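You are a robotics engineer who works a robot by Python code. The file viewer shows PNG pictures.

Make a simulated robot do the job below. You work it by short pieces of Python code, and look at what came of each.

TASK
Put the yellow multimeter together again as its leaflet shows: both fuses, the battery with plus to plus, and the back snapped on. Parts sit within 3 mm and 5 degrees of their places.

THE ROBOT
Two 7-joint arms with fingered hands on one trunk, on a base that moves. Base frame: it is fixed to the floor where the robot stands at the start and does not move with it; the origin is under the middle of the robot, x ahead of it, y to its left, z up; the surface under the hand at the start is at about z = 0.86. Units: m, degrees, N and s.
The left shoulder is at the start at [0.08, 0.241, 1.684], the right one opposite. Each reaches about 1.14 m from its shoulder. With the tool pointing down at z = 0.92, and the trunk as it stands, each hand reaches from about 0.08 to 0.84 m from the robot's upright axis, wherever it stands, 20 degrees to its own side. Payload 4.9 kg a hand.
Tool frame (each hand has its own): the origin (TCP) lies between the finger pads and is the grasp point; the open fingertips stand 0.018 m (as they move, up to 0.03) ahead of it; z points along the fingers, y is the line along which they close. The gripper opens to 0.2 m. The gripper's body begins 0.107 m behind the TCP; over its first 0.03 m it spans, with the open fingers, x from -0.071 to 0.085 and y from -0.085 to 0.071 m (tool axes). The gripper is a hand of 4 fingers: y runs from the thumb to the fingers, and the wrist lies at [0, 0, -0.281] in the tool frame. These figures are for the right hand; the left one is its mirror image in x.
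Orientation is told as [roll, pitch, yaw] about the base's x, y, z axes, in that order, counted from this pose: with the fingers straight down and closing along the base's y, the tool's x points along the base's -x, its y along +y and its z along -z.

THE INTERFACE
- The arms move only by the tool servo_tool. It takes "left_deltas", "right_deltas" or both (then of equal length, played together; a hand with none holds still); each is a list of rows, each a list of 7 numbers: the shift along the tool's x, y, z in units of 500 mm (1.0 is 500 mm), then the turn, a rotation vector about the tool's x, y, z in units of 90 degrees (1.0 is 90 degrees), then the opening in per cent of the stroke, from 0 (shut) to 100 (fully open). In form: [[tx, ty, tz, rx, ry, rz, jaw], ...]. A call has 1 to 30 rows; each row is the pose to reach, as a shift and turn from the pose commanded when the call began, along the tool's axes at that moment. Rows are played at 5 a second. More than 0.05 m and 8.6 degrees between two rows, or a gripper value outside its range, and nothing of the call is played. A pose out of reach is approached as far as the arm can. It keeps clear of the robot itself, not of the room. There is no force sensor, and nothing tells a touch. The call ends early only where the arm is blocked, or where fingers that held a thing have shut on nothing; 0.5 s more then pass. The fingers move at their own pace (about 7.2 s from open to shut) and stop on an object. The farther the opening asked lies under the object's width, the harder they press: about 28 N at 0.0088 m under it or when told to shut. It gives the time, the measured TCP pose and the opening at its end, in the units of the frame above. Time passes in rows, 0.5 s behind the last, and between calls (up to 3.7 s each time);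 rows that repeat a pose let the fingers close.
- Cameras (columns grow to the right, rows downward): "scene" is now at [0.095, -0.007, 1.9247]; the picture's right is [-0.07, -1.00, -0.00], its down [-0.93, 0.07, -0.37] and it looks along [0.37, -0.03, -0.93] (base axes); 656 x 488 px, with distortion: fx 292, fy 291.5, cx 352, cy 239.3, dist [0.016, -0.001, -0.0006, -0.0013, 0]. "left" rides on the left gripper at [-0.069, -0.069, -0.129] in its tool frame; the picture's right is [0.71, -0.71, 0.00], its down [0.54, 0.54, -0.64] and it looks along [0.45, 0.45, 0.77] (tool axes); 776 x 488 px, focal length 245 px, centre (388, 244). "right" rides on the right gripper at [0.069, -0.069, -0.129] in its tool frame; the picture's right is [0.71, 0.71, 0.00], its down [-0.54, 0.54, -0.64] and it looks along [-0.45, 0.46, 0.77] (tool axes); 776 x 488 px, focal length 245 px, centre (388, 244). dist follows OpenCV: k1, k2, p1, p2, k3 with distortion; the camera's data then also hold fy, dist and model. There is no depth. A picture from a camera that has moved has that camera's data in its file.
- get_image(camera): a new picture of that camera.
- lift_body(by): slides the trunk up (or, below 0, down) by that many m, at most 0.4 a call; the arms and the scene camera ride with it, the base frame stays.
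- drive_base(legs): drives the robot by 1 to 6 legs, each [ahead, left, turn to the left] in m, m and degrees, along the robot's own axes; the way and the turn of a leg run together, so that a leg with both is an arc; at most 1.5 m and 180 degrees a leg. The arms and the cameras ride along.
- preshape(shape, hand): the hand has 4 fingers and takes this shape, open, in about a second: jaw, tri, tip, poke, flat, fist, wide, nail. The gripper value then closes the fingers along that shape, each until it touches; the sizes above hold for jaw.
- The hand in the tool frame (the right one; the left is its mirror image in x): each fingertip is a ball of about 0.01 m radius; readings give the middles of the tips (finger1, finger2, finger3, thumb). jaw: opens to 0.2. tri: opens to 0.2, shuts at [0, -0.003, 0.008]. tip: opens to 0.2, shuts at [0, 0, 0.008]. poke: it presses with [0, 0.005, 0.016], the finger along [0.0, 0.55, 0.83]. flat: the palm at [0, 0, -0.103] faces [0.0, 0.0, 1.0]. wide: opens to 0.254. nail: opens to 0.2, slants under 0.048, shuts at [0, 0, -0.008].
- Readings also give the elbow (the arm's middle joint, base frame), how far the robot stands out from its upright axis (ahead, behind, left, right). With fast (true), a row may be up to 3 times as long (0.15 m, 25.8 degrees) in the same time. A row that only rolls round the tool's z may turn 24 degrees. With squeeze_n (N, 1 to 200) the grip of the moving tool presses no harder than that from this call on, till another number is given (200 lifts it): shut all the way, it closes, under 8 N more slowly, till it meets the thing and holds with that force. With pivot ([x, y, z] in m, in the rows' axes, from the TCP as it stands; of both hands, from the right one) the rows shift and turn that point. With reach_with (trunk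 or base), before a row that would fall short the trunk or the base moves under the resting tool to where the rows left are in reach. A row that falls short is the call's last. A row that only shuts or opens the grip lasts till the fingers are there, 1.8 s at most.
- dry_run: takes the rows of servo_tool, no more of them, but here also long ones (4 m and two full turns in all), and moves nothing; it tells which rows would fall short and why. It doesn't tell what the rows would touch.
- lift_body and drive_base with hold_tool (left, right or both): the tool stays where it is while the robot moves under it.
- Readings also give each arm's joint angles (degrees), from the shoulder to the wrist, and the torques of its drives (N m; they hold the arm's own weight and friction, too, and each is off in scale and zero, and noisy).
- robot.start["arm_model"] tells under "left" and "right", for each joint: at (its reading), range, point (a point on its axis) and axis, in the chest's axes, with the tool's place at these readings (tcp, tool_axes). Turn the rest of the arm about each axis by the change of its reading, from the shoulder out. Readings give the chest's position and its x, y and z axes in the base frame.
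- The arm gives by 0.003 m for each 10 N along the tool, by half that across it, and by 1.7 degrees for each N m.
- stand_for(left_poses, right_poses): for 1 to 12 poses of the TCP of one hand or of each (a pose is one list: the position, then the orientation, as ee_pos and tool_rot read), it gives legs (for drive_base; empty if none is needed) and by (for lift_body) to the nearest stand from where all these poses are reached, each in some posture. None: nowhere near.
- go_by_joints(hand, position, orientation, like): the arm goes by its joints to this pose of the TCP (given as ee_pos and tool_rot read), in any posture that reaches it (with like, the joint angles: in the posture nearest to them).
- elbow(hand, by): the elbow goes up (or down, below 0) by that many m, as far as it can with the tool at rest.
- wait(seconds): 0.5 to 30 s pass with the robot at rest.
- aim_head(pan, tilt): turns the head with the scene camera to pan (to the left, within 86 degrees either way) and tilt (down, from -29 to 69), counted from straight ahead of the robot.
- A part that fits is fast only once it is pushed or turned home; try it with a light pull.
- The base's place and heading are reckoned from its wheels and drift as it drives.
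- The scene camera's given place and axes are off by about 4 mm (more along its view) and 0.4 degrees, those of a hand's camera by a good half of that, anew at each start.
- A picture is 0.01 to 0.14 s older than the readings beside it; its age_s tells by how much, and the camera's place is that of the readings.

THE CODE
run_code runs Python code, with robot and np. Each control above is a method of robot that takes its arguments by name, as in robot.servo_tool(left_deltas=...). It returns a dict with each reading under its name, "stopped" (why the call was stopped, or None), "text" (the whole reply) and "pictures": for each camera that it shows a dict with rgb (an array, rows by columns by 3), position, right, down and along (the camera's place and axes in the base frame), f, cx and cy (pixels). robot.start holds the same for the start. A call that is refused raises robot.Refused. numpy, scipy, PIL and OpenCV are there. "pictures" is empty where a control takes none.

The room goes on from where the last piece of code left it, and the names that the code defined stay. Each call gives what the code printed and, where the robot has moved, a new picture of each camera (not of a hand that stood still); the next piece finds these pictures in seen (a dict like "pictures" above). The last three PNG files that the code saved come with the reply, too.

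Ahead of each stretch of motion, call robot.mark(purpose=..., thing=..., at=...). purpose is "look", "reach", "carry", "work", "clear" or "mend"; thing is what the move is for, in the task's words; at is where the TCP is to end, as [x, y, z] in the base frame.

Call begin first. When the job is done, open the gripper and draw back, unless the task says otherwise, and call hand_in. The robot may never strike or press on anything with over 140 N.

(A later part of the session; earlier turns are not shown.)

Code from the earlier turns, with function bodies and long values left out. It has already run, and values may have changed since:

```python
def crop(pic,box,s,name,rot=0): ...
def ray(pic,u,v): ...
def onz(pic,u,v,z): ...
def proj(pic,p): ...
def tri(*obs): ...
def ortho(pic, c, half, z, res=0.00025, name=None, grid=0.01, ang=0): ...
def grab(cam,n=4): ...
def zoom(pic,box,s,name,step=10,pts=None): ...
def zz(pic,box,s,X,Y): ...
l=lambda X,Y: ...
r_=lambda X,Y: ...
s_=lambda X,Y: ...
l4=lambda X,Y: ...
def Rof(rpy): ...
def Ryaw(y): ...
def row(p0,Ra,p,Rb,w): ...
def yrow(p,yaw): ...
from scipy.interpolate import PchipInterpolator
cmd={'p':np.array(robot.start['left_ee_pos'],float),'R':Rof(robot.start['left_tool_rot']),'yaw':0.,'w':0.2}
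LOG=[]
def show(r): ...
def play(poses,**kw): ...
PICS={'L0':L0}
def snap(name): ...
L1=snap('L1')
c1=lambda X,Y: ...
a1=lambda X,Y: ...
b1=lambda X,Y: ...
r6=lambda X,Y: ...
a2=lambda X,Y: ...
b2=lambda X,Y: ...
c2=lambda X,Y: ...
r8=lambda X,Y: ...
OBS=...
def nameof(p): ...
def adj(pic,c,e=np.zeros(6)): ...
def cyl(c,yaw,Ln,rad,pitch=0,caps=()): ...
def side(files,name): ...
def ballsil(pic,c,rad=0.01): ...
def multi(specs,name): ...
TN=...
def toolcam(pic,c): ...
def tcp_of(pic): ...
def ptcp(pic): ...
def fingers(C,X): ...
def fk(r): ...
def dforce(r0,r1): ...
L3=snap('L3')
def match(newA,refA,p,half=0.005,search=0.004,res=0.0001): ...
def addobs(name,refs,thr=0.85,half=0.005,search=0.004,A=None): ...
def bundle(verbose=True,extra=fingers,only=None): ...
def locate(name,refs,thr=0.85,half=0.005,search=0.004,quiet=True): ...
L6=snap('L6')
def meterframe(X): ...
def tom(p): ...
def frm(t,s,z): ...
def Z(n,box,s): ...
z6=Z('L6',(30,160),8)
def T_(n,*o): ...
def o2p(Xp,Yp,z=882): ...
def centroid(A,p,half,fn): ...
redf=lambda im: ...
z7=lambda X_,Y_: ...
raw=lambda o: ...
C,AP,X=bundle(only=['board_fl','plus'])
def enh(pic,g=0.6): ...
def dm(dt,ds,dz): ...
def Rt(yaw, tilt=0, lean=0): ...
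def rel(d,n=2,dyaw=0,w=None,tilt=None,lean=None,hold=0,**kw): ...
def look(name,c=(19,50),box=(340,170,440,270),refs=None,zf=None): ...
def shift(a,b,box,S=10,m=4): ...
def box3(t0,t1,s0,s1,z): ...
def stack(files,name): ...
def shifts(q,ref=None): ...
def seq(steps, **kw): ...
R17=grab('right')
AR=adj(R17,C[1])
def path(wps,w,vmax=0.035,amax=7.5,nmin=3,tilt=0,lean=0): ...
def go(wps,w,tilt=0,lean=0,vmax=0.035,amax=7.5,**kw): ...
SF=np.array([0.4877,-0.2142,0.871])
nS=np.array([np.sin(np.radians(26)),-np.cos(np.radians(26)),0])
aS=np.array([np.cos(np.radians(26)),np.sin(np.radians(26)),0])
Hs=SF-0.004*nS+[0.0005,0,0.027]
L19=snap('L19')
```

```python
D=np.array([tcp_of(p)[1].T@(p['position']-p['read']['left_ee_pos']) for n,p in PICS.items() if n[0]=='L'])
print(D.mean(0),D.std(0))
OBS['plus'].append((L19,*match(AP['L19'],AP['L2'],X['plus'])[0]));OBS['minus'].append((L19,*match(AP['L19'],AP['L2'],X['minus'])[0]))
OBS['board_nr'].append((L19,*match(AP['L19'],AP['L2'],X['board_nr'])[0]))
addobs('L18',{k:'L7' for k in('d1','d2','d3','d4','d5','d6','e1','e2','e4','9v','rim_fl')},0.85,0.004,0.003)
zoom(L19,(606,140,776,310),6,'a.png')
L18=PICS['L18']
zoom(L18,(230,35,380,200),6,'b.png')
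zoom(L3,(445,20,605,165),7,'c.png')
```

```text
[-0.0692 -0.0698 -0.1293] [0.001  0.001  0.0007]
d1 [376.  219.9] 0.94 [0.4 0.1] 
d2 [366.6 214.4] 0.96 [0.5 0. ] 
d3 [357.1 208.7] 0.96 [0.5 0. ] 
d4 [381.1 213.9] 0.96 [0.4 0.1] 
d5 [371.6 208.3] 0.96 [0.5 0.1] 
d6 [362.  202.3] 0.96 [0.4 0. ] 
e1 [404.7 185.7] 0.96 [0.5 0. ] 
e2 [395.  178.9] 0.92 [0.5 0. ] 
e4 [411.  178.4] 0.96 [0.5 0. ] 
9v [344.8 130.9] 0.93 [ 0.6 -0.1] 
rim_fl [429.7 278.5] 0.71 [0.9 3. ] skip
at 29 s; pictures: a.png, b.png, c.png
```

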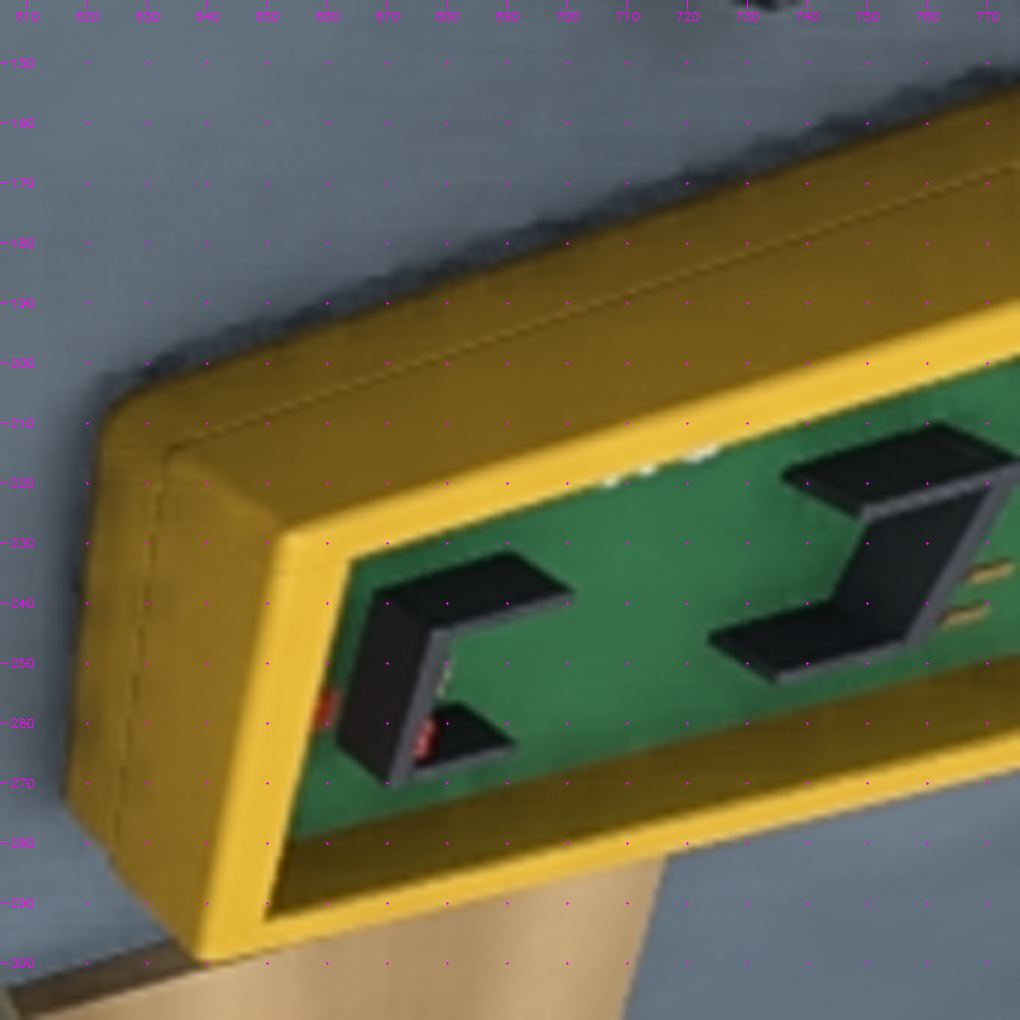

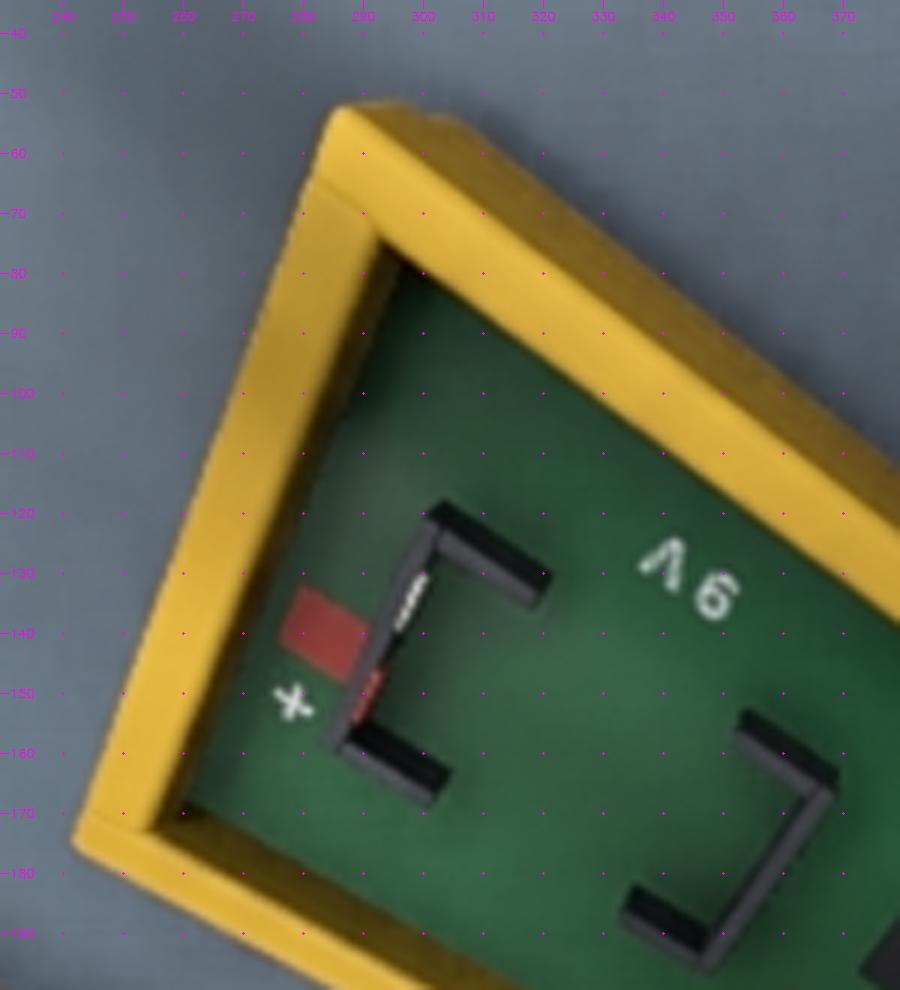

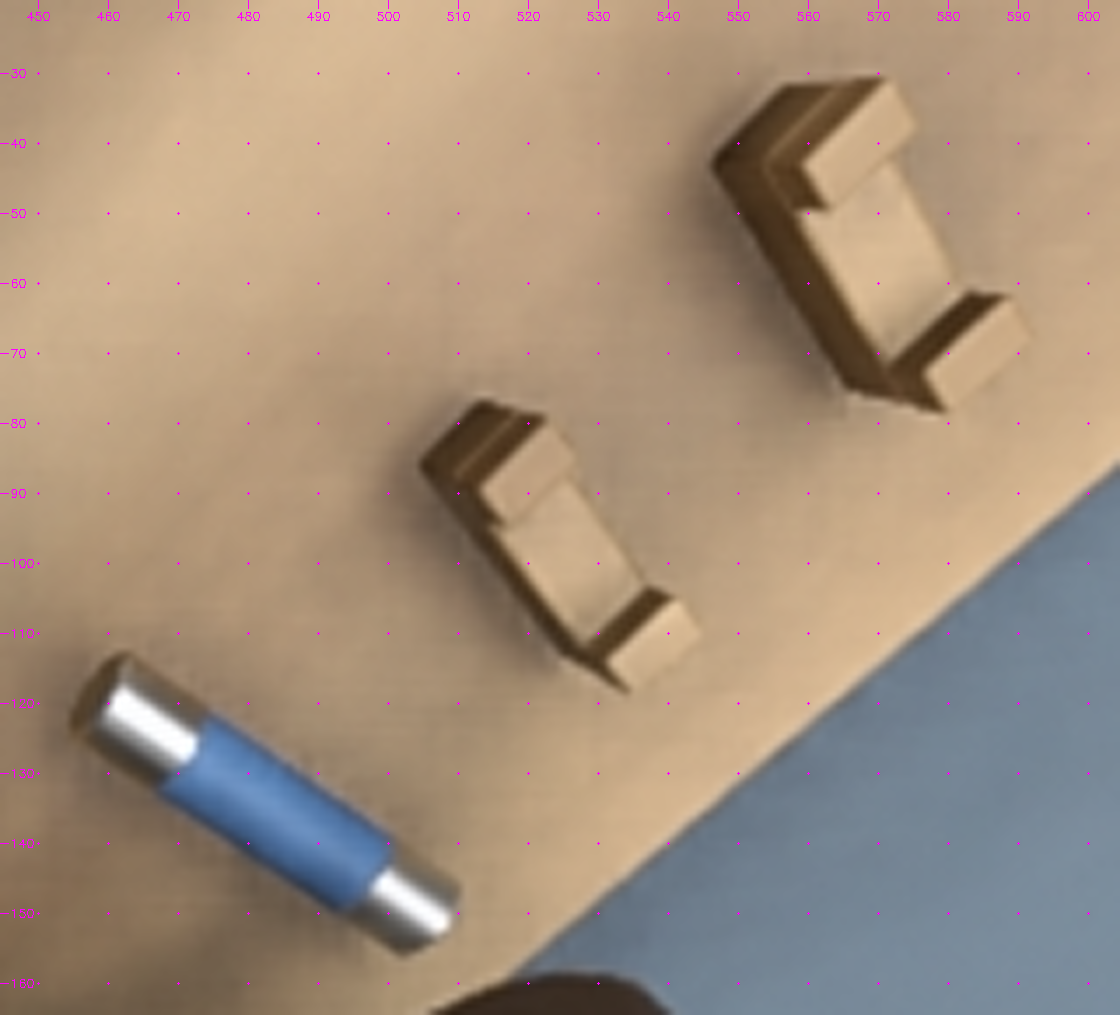

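```python
TN['position']=np.array([-.0694,-.0694,-.1292])
y19=lambda X_,Y_:zz(L19,(606,140),6,X_,Y_);y18=lambda X_,Y_:zz(L18,(230,35),6,X_,Y_);y3=lambda X_,Y_:zz(L3,(445,20),7,X_,Y_);w19=lambda X_,Y_:zz(L19,(320,150),8,X_,Y_)
OBS['rim_fr']+=[y19(196,968),y18(68,845)];OBS['rim_nr']+=[y19(279,533),y18(336,97)];OBS['rin_nr']+=[y19(351,561),y18(385,240)];OBS['rin_fr']+=[y19(266,918),y18(150,832)]
OBS['rim_fl'].append(zz(L18,(340,170),10,890,1072))
OBS['bayFR']=[y19(385,787),y18(323,742),raw(z6(474,108)) if False else zz(L6,(30,160),8,474,108),zz(L3,(0,180),7,192,147),zz(L1,(360,30),8,507,535)]
OBS['crNb']=[y3(560,652),w19(299,531),c2(490,577)]
OBS['crNt']=[y3(652,646),w19(277,600),c2(543,566)]
OBS['crFt']=[y3(527,472),c2(434,423)]
OBS['sfN']=[y3(432,925),w19(396,411),c2(387,812)]
Xold=dict(X);APold=dict(AP)
C,AP,X=bundle(only=['board_fl','plus','crNb','crNt','crFt','sfN'])
MC,MA=meterframe(X);print(MC,MA)
for k in ('d1','e1','9v','bstopR','sstopR','bstopL','sstopL','bayFR','rim_fr','rin_nr'):print(k,tom(X[k]).round(1))
for k,(t,s,z) in dict(e3=(-17,-6,882.3),e5=(-25,4,882.3),e6=(-25,-6,882.3),f2=(-30,40,882)).items(): X[k]=frm(t,s,X['9v'][2]*1000)
zb=X['board_fl'][2]
SF=(onz(AP['L3'],*y3(276,815)[1:],zb+.00315)+onz(AP['L2'],*c2(250,714)[1:],zb+.00315))/2;print(SF)
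SF=X['sfN']+0.016*aS;print(SF)
def tos(p):d=np.array(p)-SF;return (np.array([d@nS,d@aS,p[2]-zb])*1000).round(1)
for k in('crNb','crNt','crFt'):print(k,tos(X[k]))
for i,n in enumerate(('L3','L19')):ortho(enh(AP[n],.8),SF,(0.025,0.028),zb+.00315,0.0001,f'/tmp/o{i}.bmp',grid=0.004,ang=26)
side(['/tmp/o0.bmp','/tmp/o1.bmp'],'a.png')
```

```text
L0 rms px 0.25 e [ 0.5 -0.4 -0. ] [-0.07  0.02 -0.06] (array([0.6512, 0.2163, 1.121 ]), array([-0.04,  0.03, -0.11]))
L1 rms px 0.22 e [0.5 0.4 0.1] [0.06 0.05 0.01] (array([0.5734, 0.0557, 0.976 ]), array([-0.14, -0.19,  4.19]))
L18 rms px 0.13 e [-0.1 -0.6  0.2] [ 0.03 -0.    0.02] (array([0.5722, 0.0702, 0.9358]), array([  0.22,   0.02, -89.87]))
L19 rms px 0.19 e [ 0.4 -0.6  0.3] [0.01 0.04 0.07] (array([ 0.485 , -0.2097,  0.8996]), array([  -0.13,    0.31, -153.83]))
L2 rms px 0.18 e [ 0.3  0.4 -0.8] [0.03 0.01 0.  ] (array([ 0.4678, -0.1426,  0.9042]), array([0.18, 0.32, 9.17]))
L3 rms px 0.15 e [-0.2 -0.5  0.4] [0.02 0.02 0.06] (array([ 0.4677, -0.1407,  0.8718]), array([0.08, 0.19, 9.15]))
L6 rms px 0.09 e [ 0.6 -0.3 -0.1] [-0.07 -0.09 -0.05] (array([ 0.4673, -0.1426,  0.9075]), array([-0.05,  0.12,  9.13]))
L7 rms px 0.13 e [ 0.   0.4 -0.1] [-0.01 -0.01 -0.01] (array([0.5867, 0.1172, 0.9119]), array([  0.  ,  -0.01, -80.66]))
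R0 rms px 0.11 e [-0.  0. -0.] [-0.    0.    0.02] 
S0 rms px 0.28 e [ 0.  0. -0.] [ 0.    0.   -0.01] 
L [ 0.1167  1.8146 -1.4698] [ 0.1177 -0.1829 -0.2342]
R [ 0.695  -0.061   1.6805] [ 0.0288  0.0654 -0.0866]
S [-0.2045 -0.7768  7.9231] [-0.0935  0.0484  0.302 ]
sd L [0.2354 0.6187 0.6981] [0.0822 0.0657 0.0629] [-0.069  -0.0692 -0.1315]
plus [ 0.5275 -0.1553  0.886 ]
board_fl [ 0.549  -0.1154  0.8686]
crNb [ 0.4854 -0.2359  0.869 ]
crNt [ 0.4868 -0.238   0.8782]
crFt [ 0.5018 -0.2339  0.8798]
sfN [ 0.474  -0.2213  0.8729]
[0.5781 0.0643 0.8931] 9.05481083548814
d1 [ 24.9  13.9 882.8]
e1 [-17.2  13.9 882.7]
9v [-25.  -46.7 882.7]
bstopR [ 19.   29.5 891.6]
sstopR [-19.   32.5 889.4]
bstopL [ 19.3  70.3 891.4]
sstopL [-19.1  67.4 889.2]
bayFR [ 15.8 -73.8 890.6]
rim_fr [ 45.6 -94.5 893.2]
rin_nr [-37.6 -87.  893.1]
[ 0.4881 -0.215   0.8718]
[ 0.4884 -0.2143  0.8729]
crNb [ 18.1 -12.2   0.4]
crNt [ 20.6 -11.8   9.5]
crFt [23.5  3.4 11.2]
at 29 s; pictures: a.png
```

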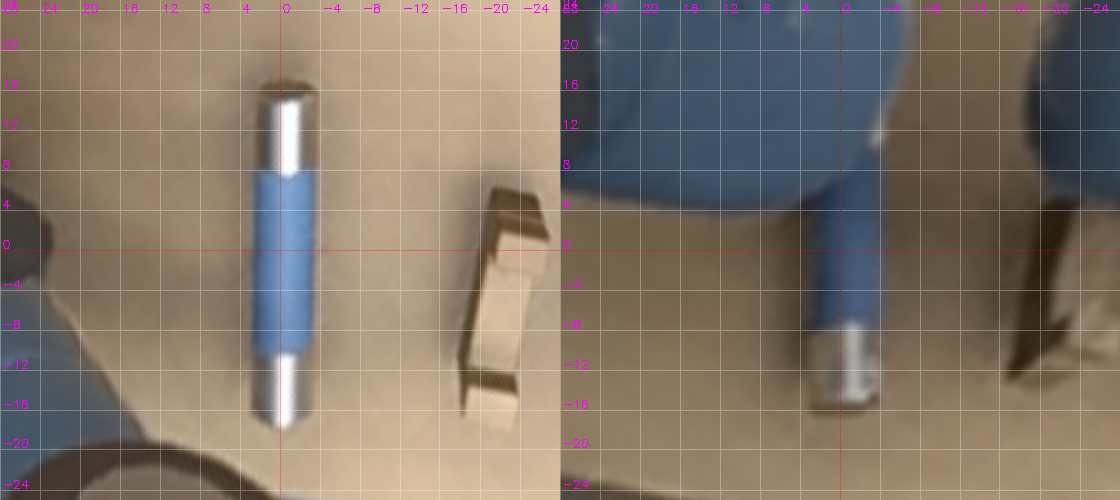

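```python
SF=SF+0.0005*nS-0.0001*aS;SF[2]=zb+.00315
def ds_(n,a,z):return (n*nS+a*aS+np.array([0,0,z]))/1000
cur=np.array([0.485,-0.2097,0.8996])
tgt=SF+ds_(0.3,-1.5,0);tgt[2]=0.8783
d=tgt-cur;p0=cmd['p'].copy()
r=play([(p0+d*[f,f,g],-154.1,0.004) for f,g in((.3,.1),(.7,.3),(1,.55),(1,.75),(1,.9),(1,1))])
B2=dict(plus='L19',minus='L19',board_nr='L19',board_nl='L19',board_fr='L19',rim_fr='L19',rin_nr='L19',bayFR='L19')
X['board_nl']=onz(AP['L19'],471,118,zb);X['board_fr']=onz(AP['L19'],375,298,zb)
def look2(name):
    p=snap(name);t=locate(name,B2);print('tcp rel fuse',tos(t[0]))
    zoom(enh(p,.7),(340,180,440,280),8,'/tmp/o0.bmp')
    ortho(enh(AP[name],.7),SF,(0.024,0.022),zb+.00315,0.00006,'/tmp/o1.bmp',grid=0.004,ang=26);side(['/tmp/o0.bmp','/tmp/o1.bmp'],'a.png');return t
t=look2('L20');FREE=LOG[-1]
```

```text
t 30.7 stop None pos [0.489, -0.2169, 0.8772] rot [0.1, 0.2, -153.9] w 0.0042
 tips [[-0.1471, -0.0003, -0.0127], [0.0004, 0.0097, -0.0091], [0.1457, 0.0003, -0.0132], [-0.0001, -0.0113, -0.0084]]
 q [-32.4, 24.7, -28.2, 54.7, 11.4, -76.7, -8.0] tau [-1.78, 24.69, 4.97, 12.77, -0.19, 0.11, -0.37] chest [0.0061, -0.0049, 1.6841] base [-0.0026, -0.0015, 0.1]
L20 5 pts rms 0.07 e [-1.9 -0.5  0.4] tcp (array([ 0.4883, -0.217 ,  0.8783]), array([   0.06,    0.33, -153.77]))
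tcp rel fuse [ 1.9 -1.1  9.7]
at 31 s; pictures: scene, left, a.png
```

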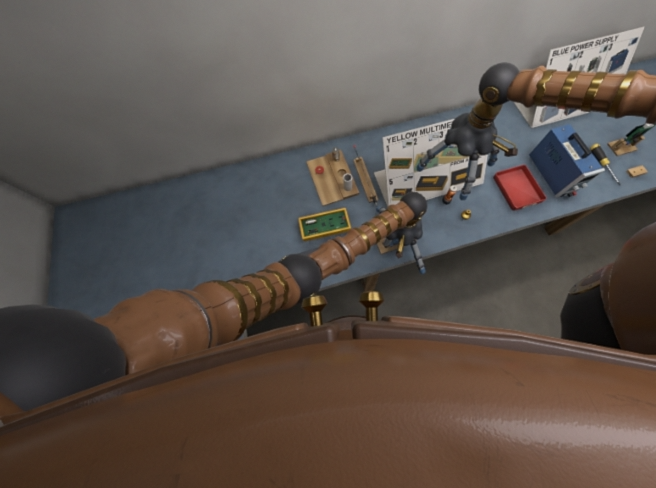

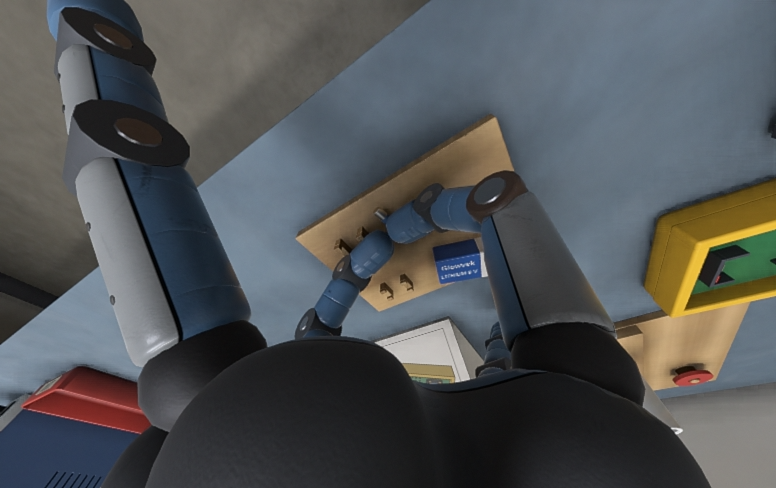

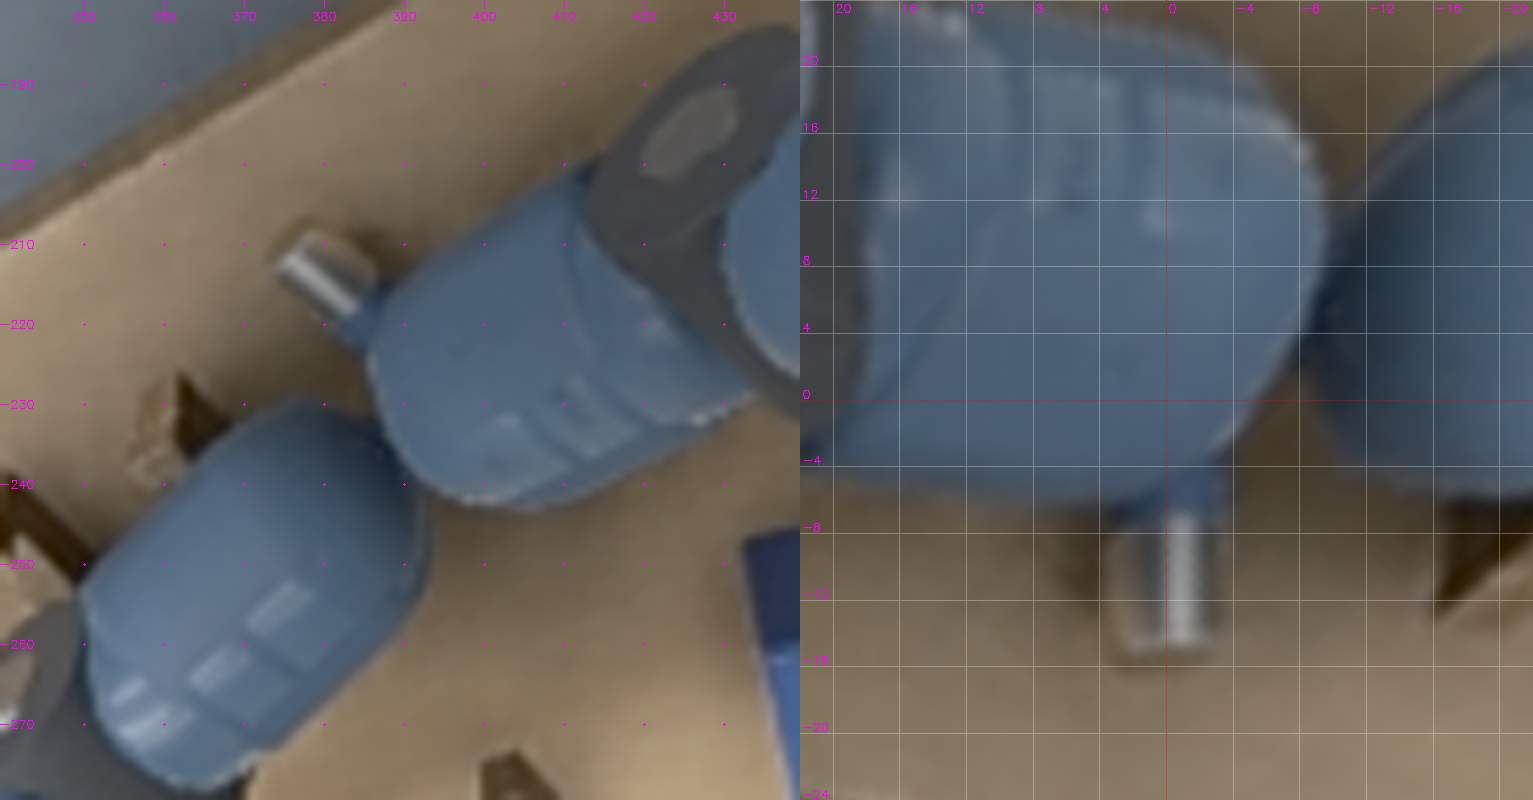

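```python
p0=cmd['p'].copy()
r=play([(p0+ds_(*q),-154.1,0.004) for q in((-1.6,-0.2,0),(-1.8,-0.3,-1),(-1.8,-0.3,-2))])
print(dforce(FREE,LOG[-1]))
t=look2('L21');shifts(PICS['L21'],PICS['L20'])
```

```text
t 31.7 stop None pos [0.4881, -0.2163, 0.877] rot [0.2, 0.3, -154.0] w 0.0046
 tips [[-0.1471, -0.0003, -0.0127], [-0.0011, 0.0092, -0.0086], [0.1457, 0.0003, -0.0132], [-0.0001, -0.0113, -0.0084]]
 q [-32.3, 24.5, -28.2, 54.9, 11.3, -76.5, -8.1] tau [-1.14, 23.45, 4.86, 11.82, -0.45, 0.15, -0.34] chest [0.0057, -0.0048, 1.6841] base [-0.0026, -0.0015, 0.1]
[-0.9 -0.4  2.6]
L21 5 pts rms 0.07 e [-0.5 -0.1  0.6] tcp (array([ 0.4873, -0.2162,  0.8774]), array([   0.24,    0.35, -153.83]))
tcp rel fuse [ 0.7 -1.7  8.8]
rcap (-3.0, 0.3, 0.9) lcap (-1.6, 0.1, 0.97) thumbjoint (0.2, 0.1, 0.85) thumbtip (0.0, -0.2, 0.99) fingerjoint (-1.1, -0.5, 0.97) fingertip (-1.3, -0.4, 0.99) spare (-1.1, -0.4, 1.0)
at 32 s; pictures: scene, a.png
```

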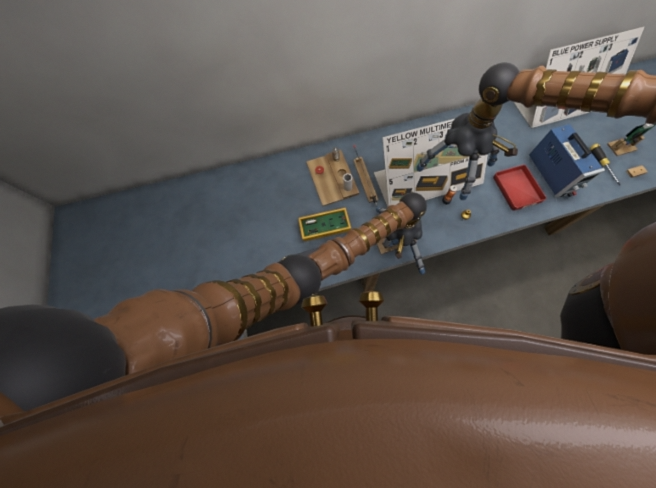

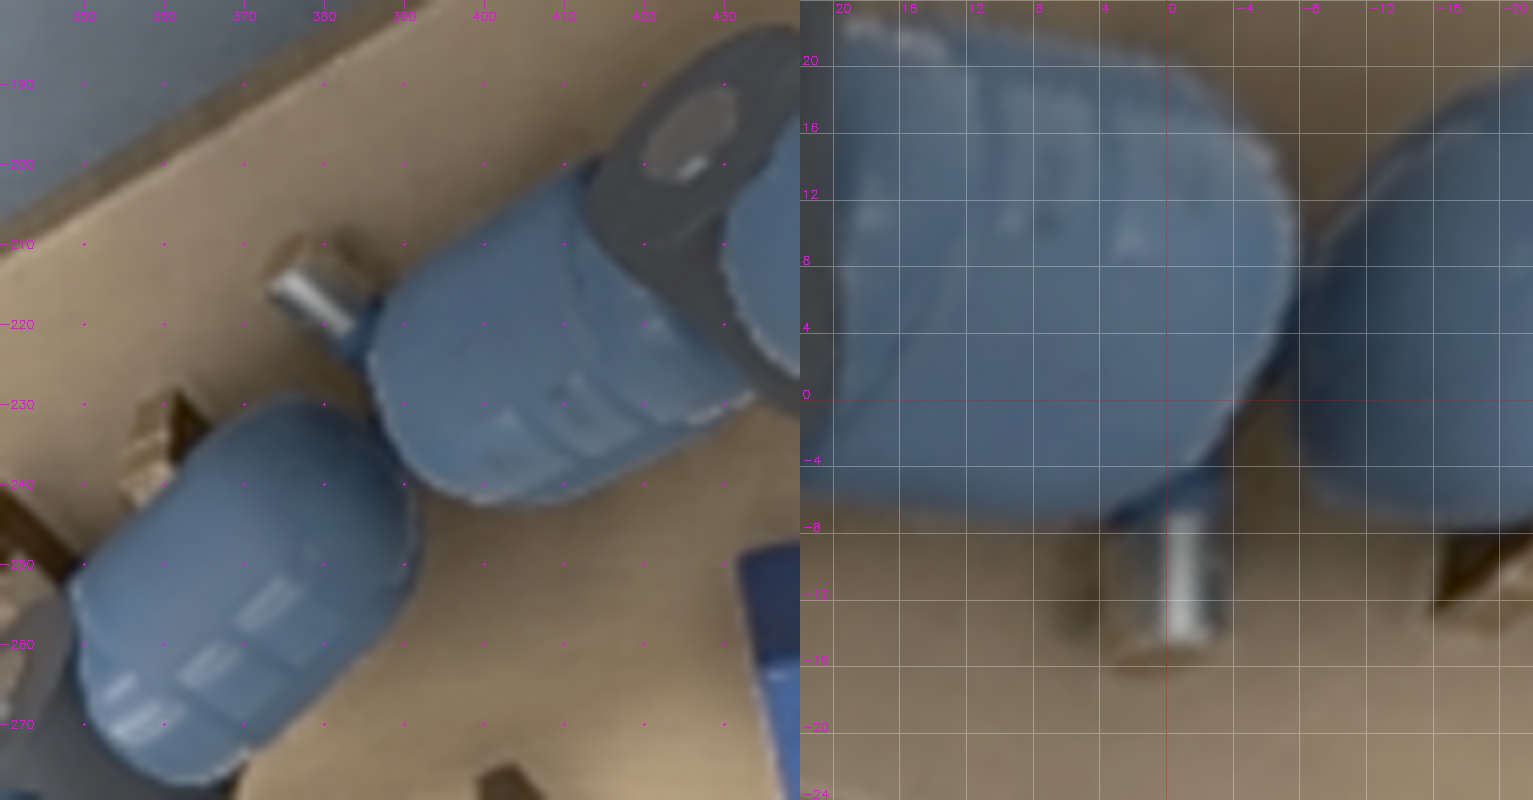

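```python
p0=cmd['p'].copy()   # free pose of this command: n=0.1, h=5.1
r=play([(p0+ds_(n-0.1,a,h-5.1),-154.1,0.004) for n,a,h in((-2,0,4.6),(-4.3,0.3,3.5),(-6.3,0.6,3.1),(-8.2,0.9,3),(-10,1.2,3),(-11.3,1.2,3))])
print(dforce(LOG[-4],LOG[-1]))
t=look2('L22');shifts(PICS['L22'],PICS['L20'])
```

```text
t 33.2 stop None pos [0.4834, -0.205, 0.8758] rot [0.2, 0.2, -154.0] w 0.0041
 tips [[-0.1471, -0.0003, -0.0127], [0.0013, 0.0116, -0.0088], [0.1457, 0.0003, -0.0132], [-0.0001, -0.0113, -0.0084]]
 q [-31.1, 22.6, -28.3, 57.4, 10.5, -77.3, -8.7] tau [-0.99, 22.79, 5.02, 11.52, -0.6, -0.07, -0.29] chest [0.0057, -0.0047, 1.684] base [-0.0026, -0.0015, 0.1]
[-1.1 -1.4  5.1]
L22 7 pts rms 0.09 e [-0.2  0.3 -0.4] tcp (array([ 0.4826, -0.2055,  0.8763]), array([   0.09,    0.19, -153.82]))
tcp rel fuse [-11.   -1.3   7.7]
rcap (-2.7, -4.0, 0.7) lcap (3.8, 3.4, 0.96) thumbjoint (0.1, 0.3, 0.86) thumbtip (0.0, -0.3, 0.98) fingerjoint (-0.4, 4.0, 0.54) fingertip (0.4, 0.5, 1.0) spare (-1.1, -0.5, 1.0)
at 34 s; pictures: scene, left, a.png
```

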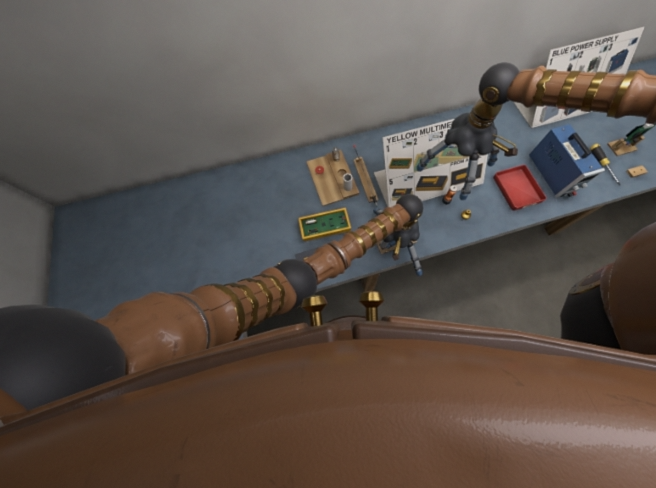

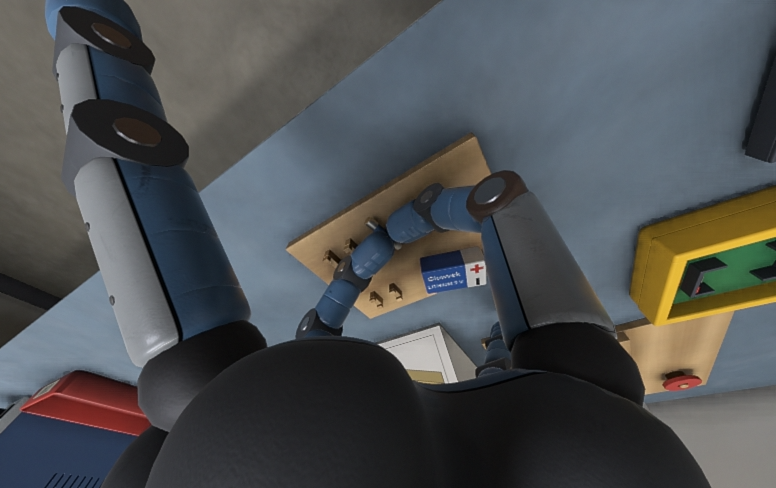

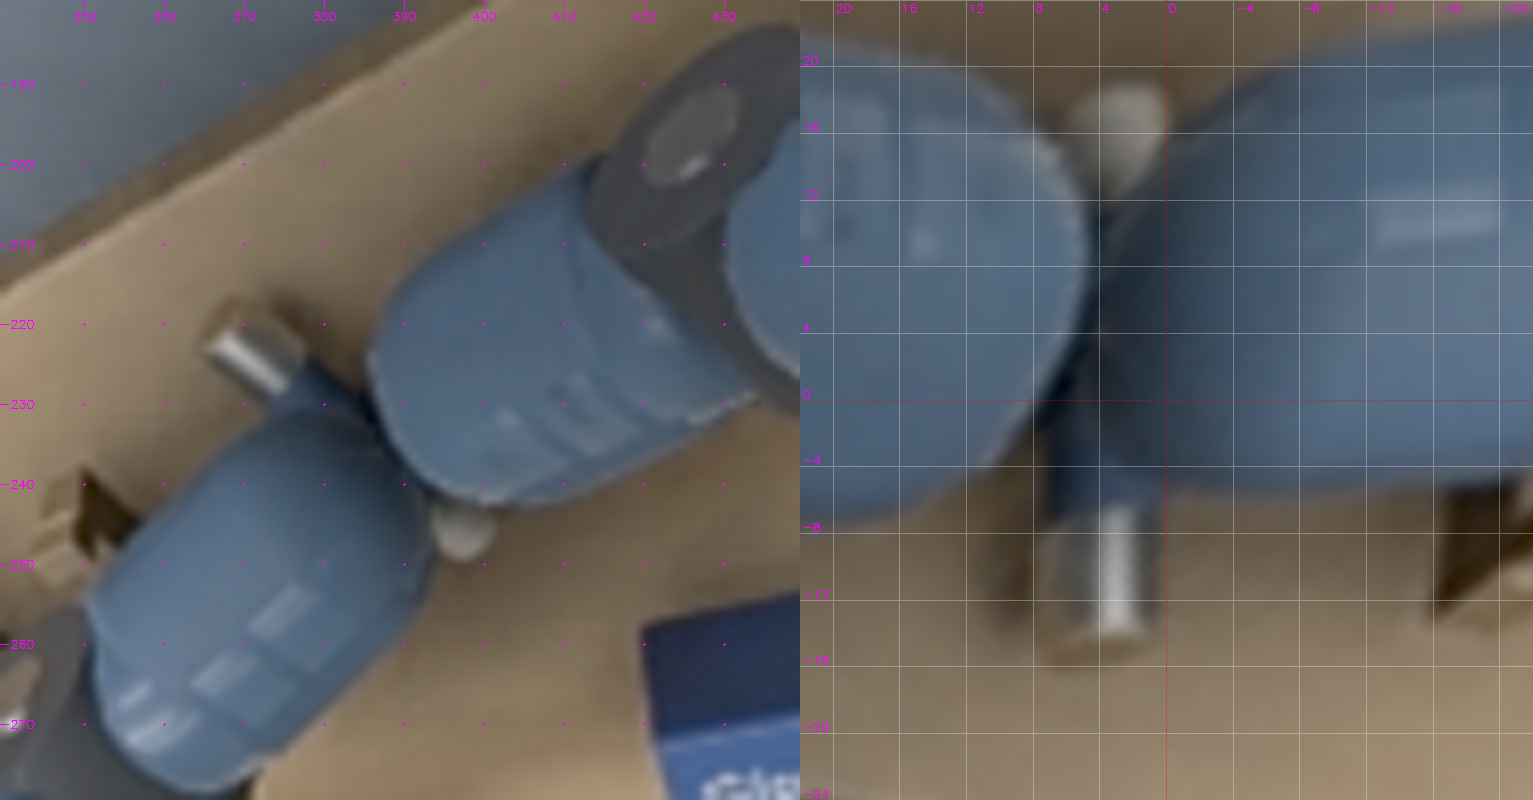

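```python
p0=cmd['p'].copy()   # free pose of this command: n=-11.3, h=3
r=play([(p0+ds_(n+11.3,a,h-3),-154.1,w) for n,a,h,w in((-13.5,0,3.5,.004),(-16,0,3.8,.004),(-18,0,3.9,.004),(-19,0,4,.004),(-19,0,7,.004),(-17.5,0,9.5,.008),(-12.5,0.4,9.5,.008),(-9.3,0.8,8.5,.008))])
print(dforce(LOG[-5],LOG[-1]))
t=look2('L23')
```

```text
t 35.8 stop None pos [0.4857, -0.2068, 0.878] rot [0.0, 0.2, -153.9] w 0.0093
 tips [[-0.1471, -0.0003, -0.0127], [-0.0005, 0.0147, -0.0076], [0.1457, 0.0003, -0.0132], [-0.0005, -0.0139, -0.0069]]
 q [-31.0, 22.8, -28.2, 57.7, 10.5, -78.0, -8.6] tau [-1.62, 25.09, 5.19, 13.75, -0.27, -0.05, -0.37] chest [0.0065, -0.0051, 1.684] base [-0.0026, -0.0015, 0.1]
[-0.1 -0.7  0. ]
L23 7 pts rms 0.1 e [-0.7 -0.4  0.5] tcp (array([ 0.4845, -0.2058,  0.8795]), array([  -0.06,    0.26, -153.83]))
tcp rel fuse [-9.8  0.3 10.9]
at 36 s; pictures: scene, left, a.png
```

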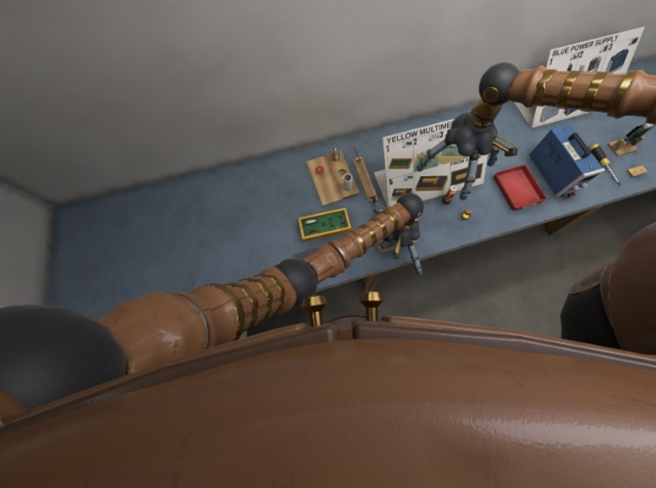

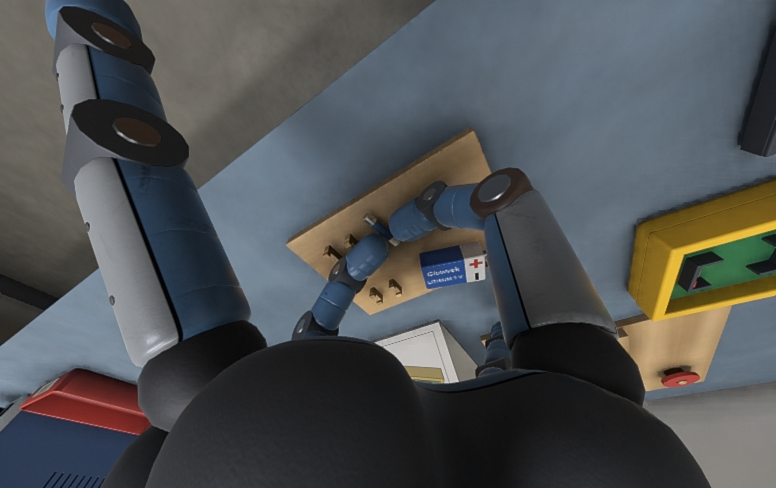

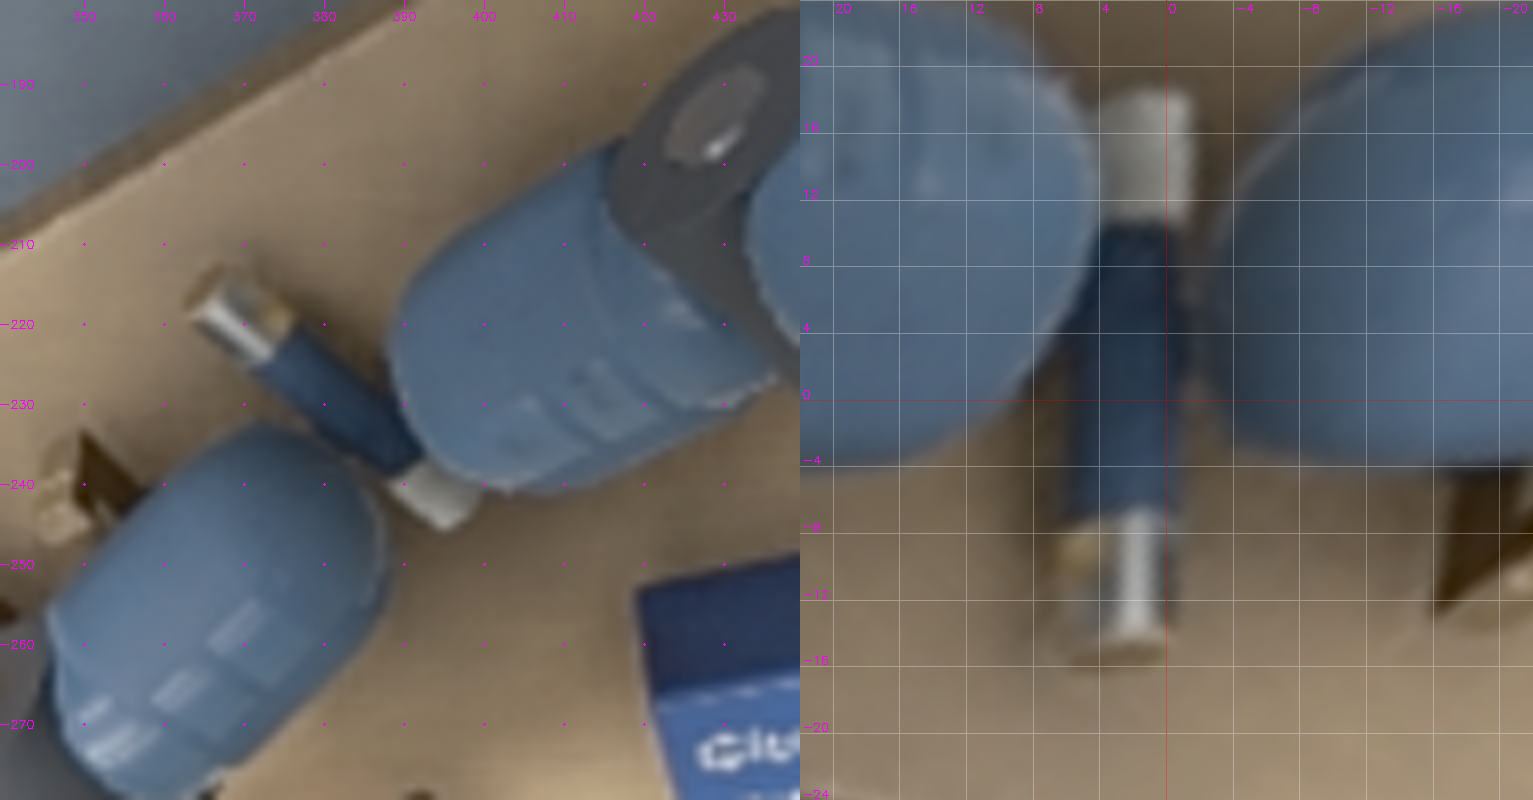

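```python
p0=cmd['p'].copy()   # now: n=-9.8, h=8.2
r=play([(p0+ds_(f-14.5+9.8,a,h-8.2),-155.5,0.008) for f,a,h in((7,-.5,6.5),(7.3,-1,3.3),(6,-1,2.3),(3.5,-.7,2.2),(1,-.3,2.7),(-0.8,0,3.7),(-1,0,6.5),(2,0,7.5),(6,0,7))])
t=look2('L24')
```

```text
t 38.1 stop None pos [0.4855, -0.2072, 0.8776] rot [0.1, 0.1, -155.4] w 0.0078
 tips [[-0.1471, -0.0003, -0.0127], [-0.0007, 0.0138, -0.0074], [0.1457, 0.0003, -0.0132], [-0.0005, -0.0139, -0.0069]]
 q [-31.2, 23.2, -28.4, 56.9, 10.8, -77.6, -10.0] tau [-1.24, 24.47, 4.96, 12.98, -0.42, 0.37, -0.38] chest [0.006, -0.0048, 1.684] base [-0.0026, -0.0015, 0.1]
L24 7 pts rms 0.1 e [-0.8  0.6 -0. ] tcp (array([ 0.4849, -0.2075,  0.8782]), array([   0.  ,    0.26, -155.31]))
tcp rel fuse [-8.1 -0.1  9.6]
at 38 s; pictures: scene, a.png
```

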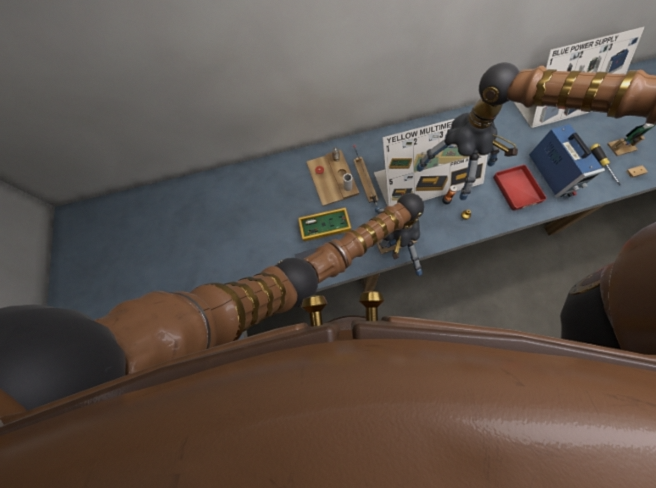

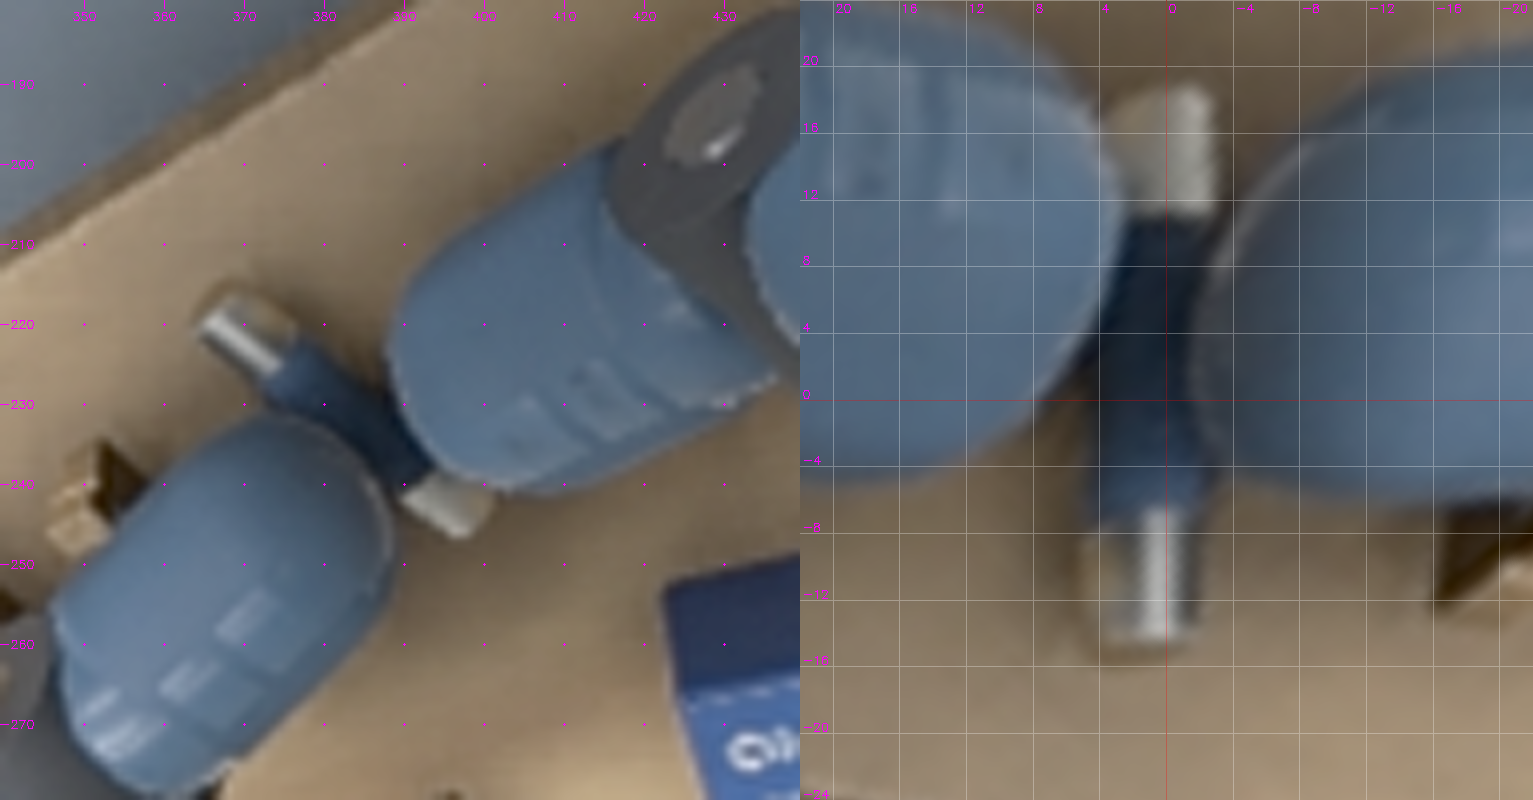

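```python
robot.mark(purpose='reach',thing='small fuse',at=[0.486,-0.21,0.872])
p0=cmd['p'].copy()   # free pose of this command: n=-8.2, a=-0.1, height 9.5
r=play([(p0+ds_(n+8.2,a+0.1,H_-9.5),-156,0.008) for n,a,H_ in((-8,-.1,12),(-4,-.6,12.5),(-1.2,-1.2,11.5),(-1.2,-1.2,9.5),(-1.6,-1.2,7.7))])
FREE=PICS['L23']['read'];print(dforce(FREE,LOG[-1]))
t=look2('L25');shifts(PICS['L25'],PICS['L23'])
```

```text
t 39.7 stop None pos [0.4878, -0.2149, 0.8757] rot [0.2, 0.2, -156.0] w 0.0082
 tips [[-0.1471, -0.0003, -0.0127], [-0.0002, 0.0121, -0.0096], [0.1457, 0.0003, -0.0132], [-0.0005, -0.0139, -0.0069]]
 q [-32.0, 24.2, -28.4, 55.2, 11.3, -76.6, -10.1] tau [-0.97, 23.96, 5.05, 12.39, -0.35, 0.1, -0.37] chest [0.0058, -0.0048, 1.684] base [-0.0026, -0.0015, 0.1]
[-0.7  0.2  3.5]
L25 5 pts rms 0.07 e [0.2 0.2 0. ] tcp (array([ 0.4865, -0.2144,  0.877 ]), array([   0.19,    0.26, -155.9 ]))
tcp rel fuse [-1.2 -1.7  8.3]
rcap (-3.8, 4.0, 0.64) lcap (-2.5, -1.1, 0.95) thumbjoint (-0.1, 0.0, 0.99) thumbtip (4.0, -2.0, 0.78) fingerjoint (2.1, -2.4, 0.89) fingertip (2.4, -1.1, 0.99) spare (0.0, 0.0, 1.0)
at 40 s; pictures: scene, left, a.png
```

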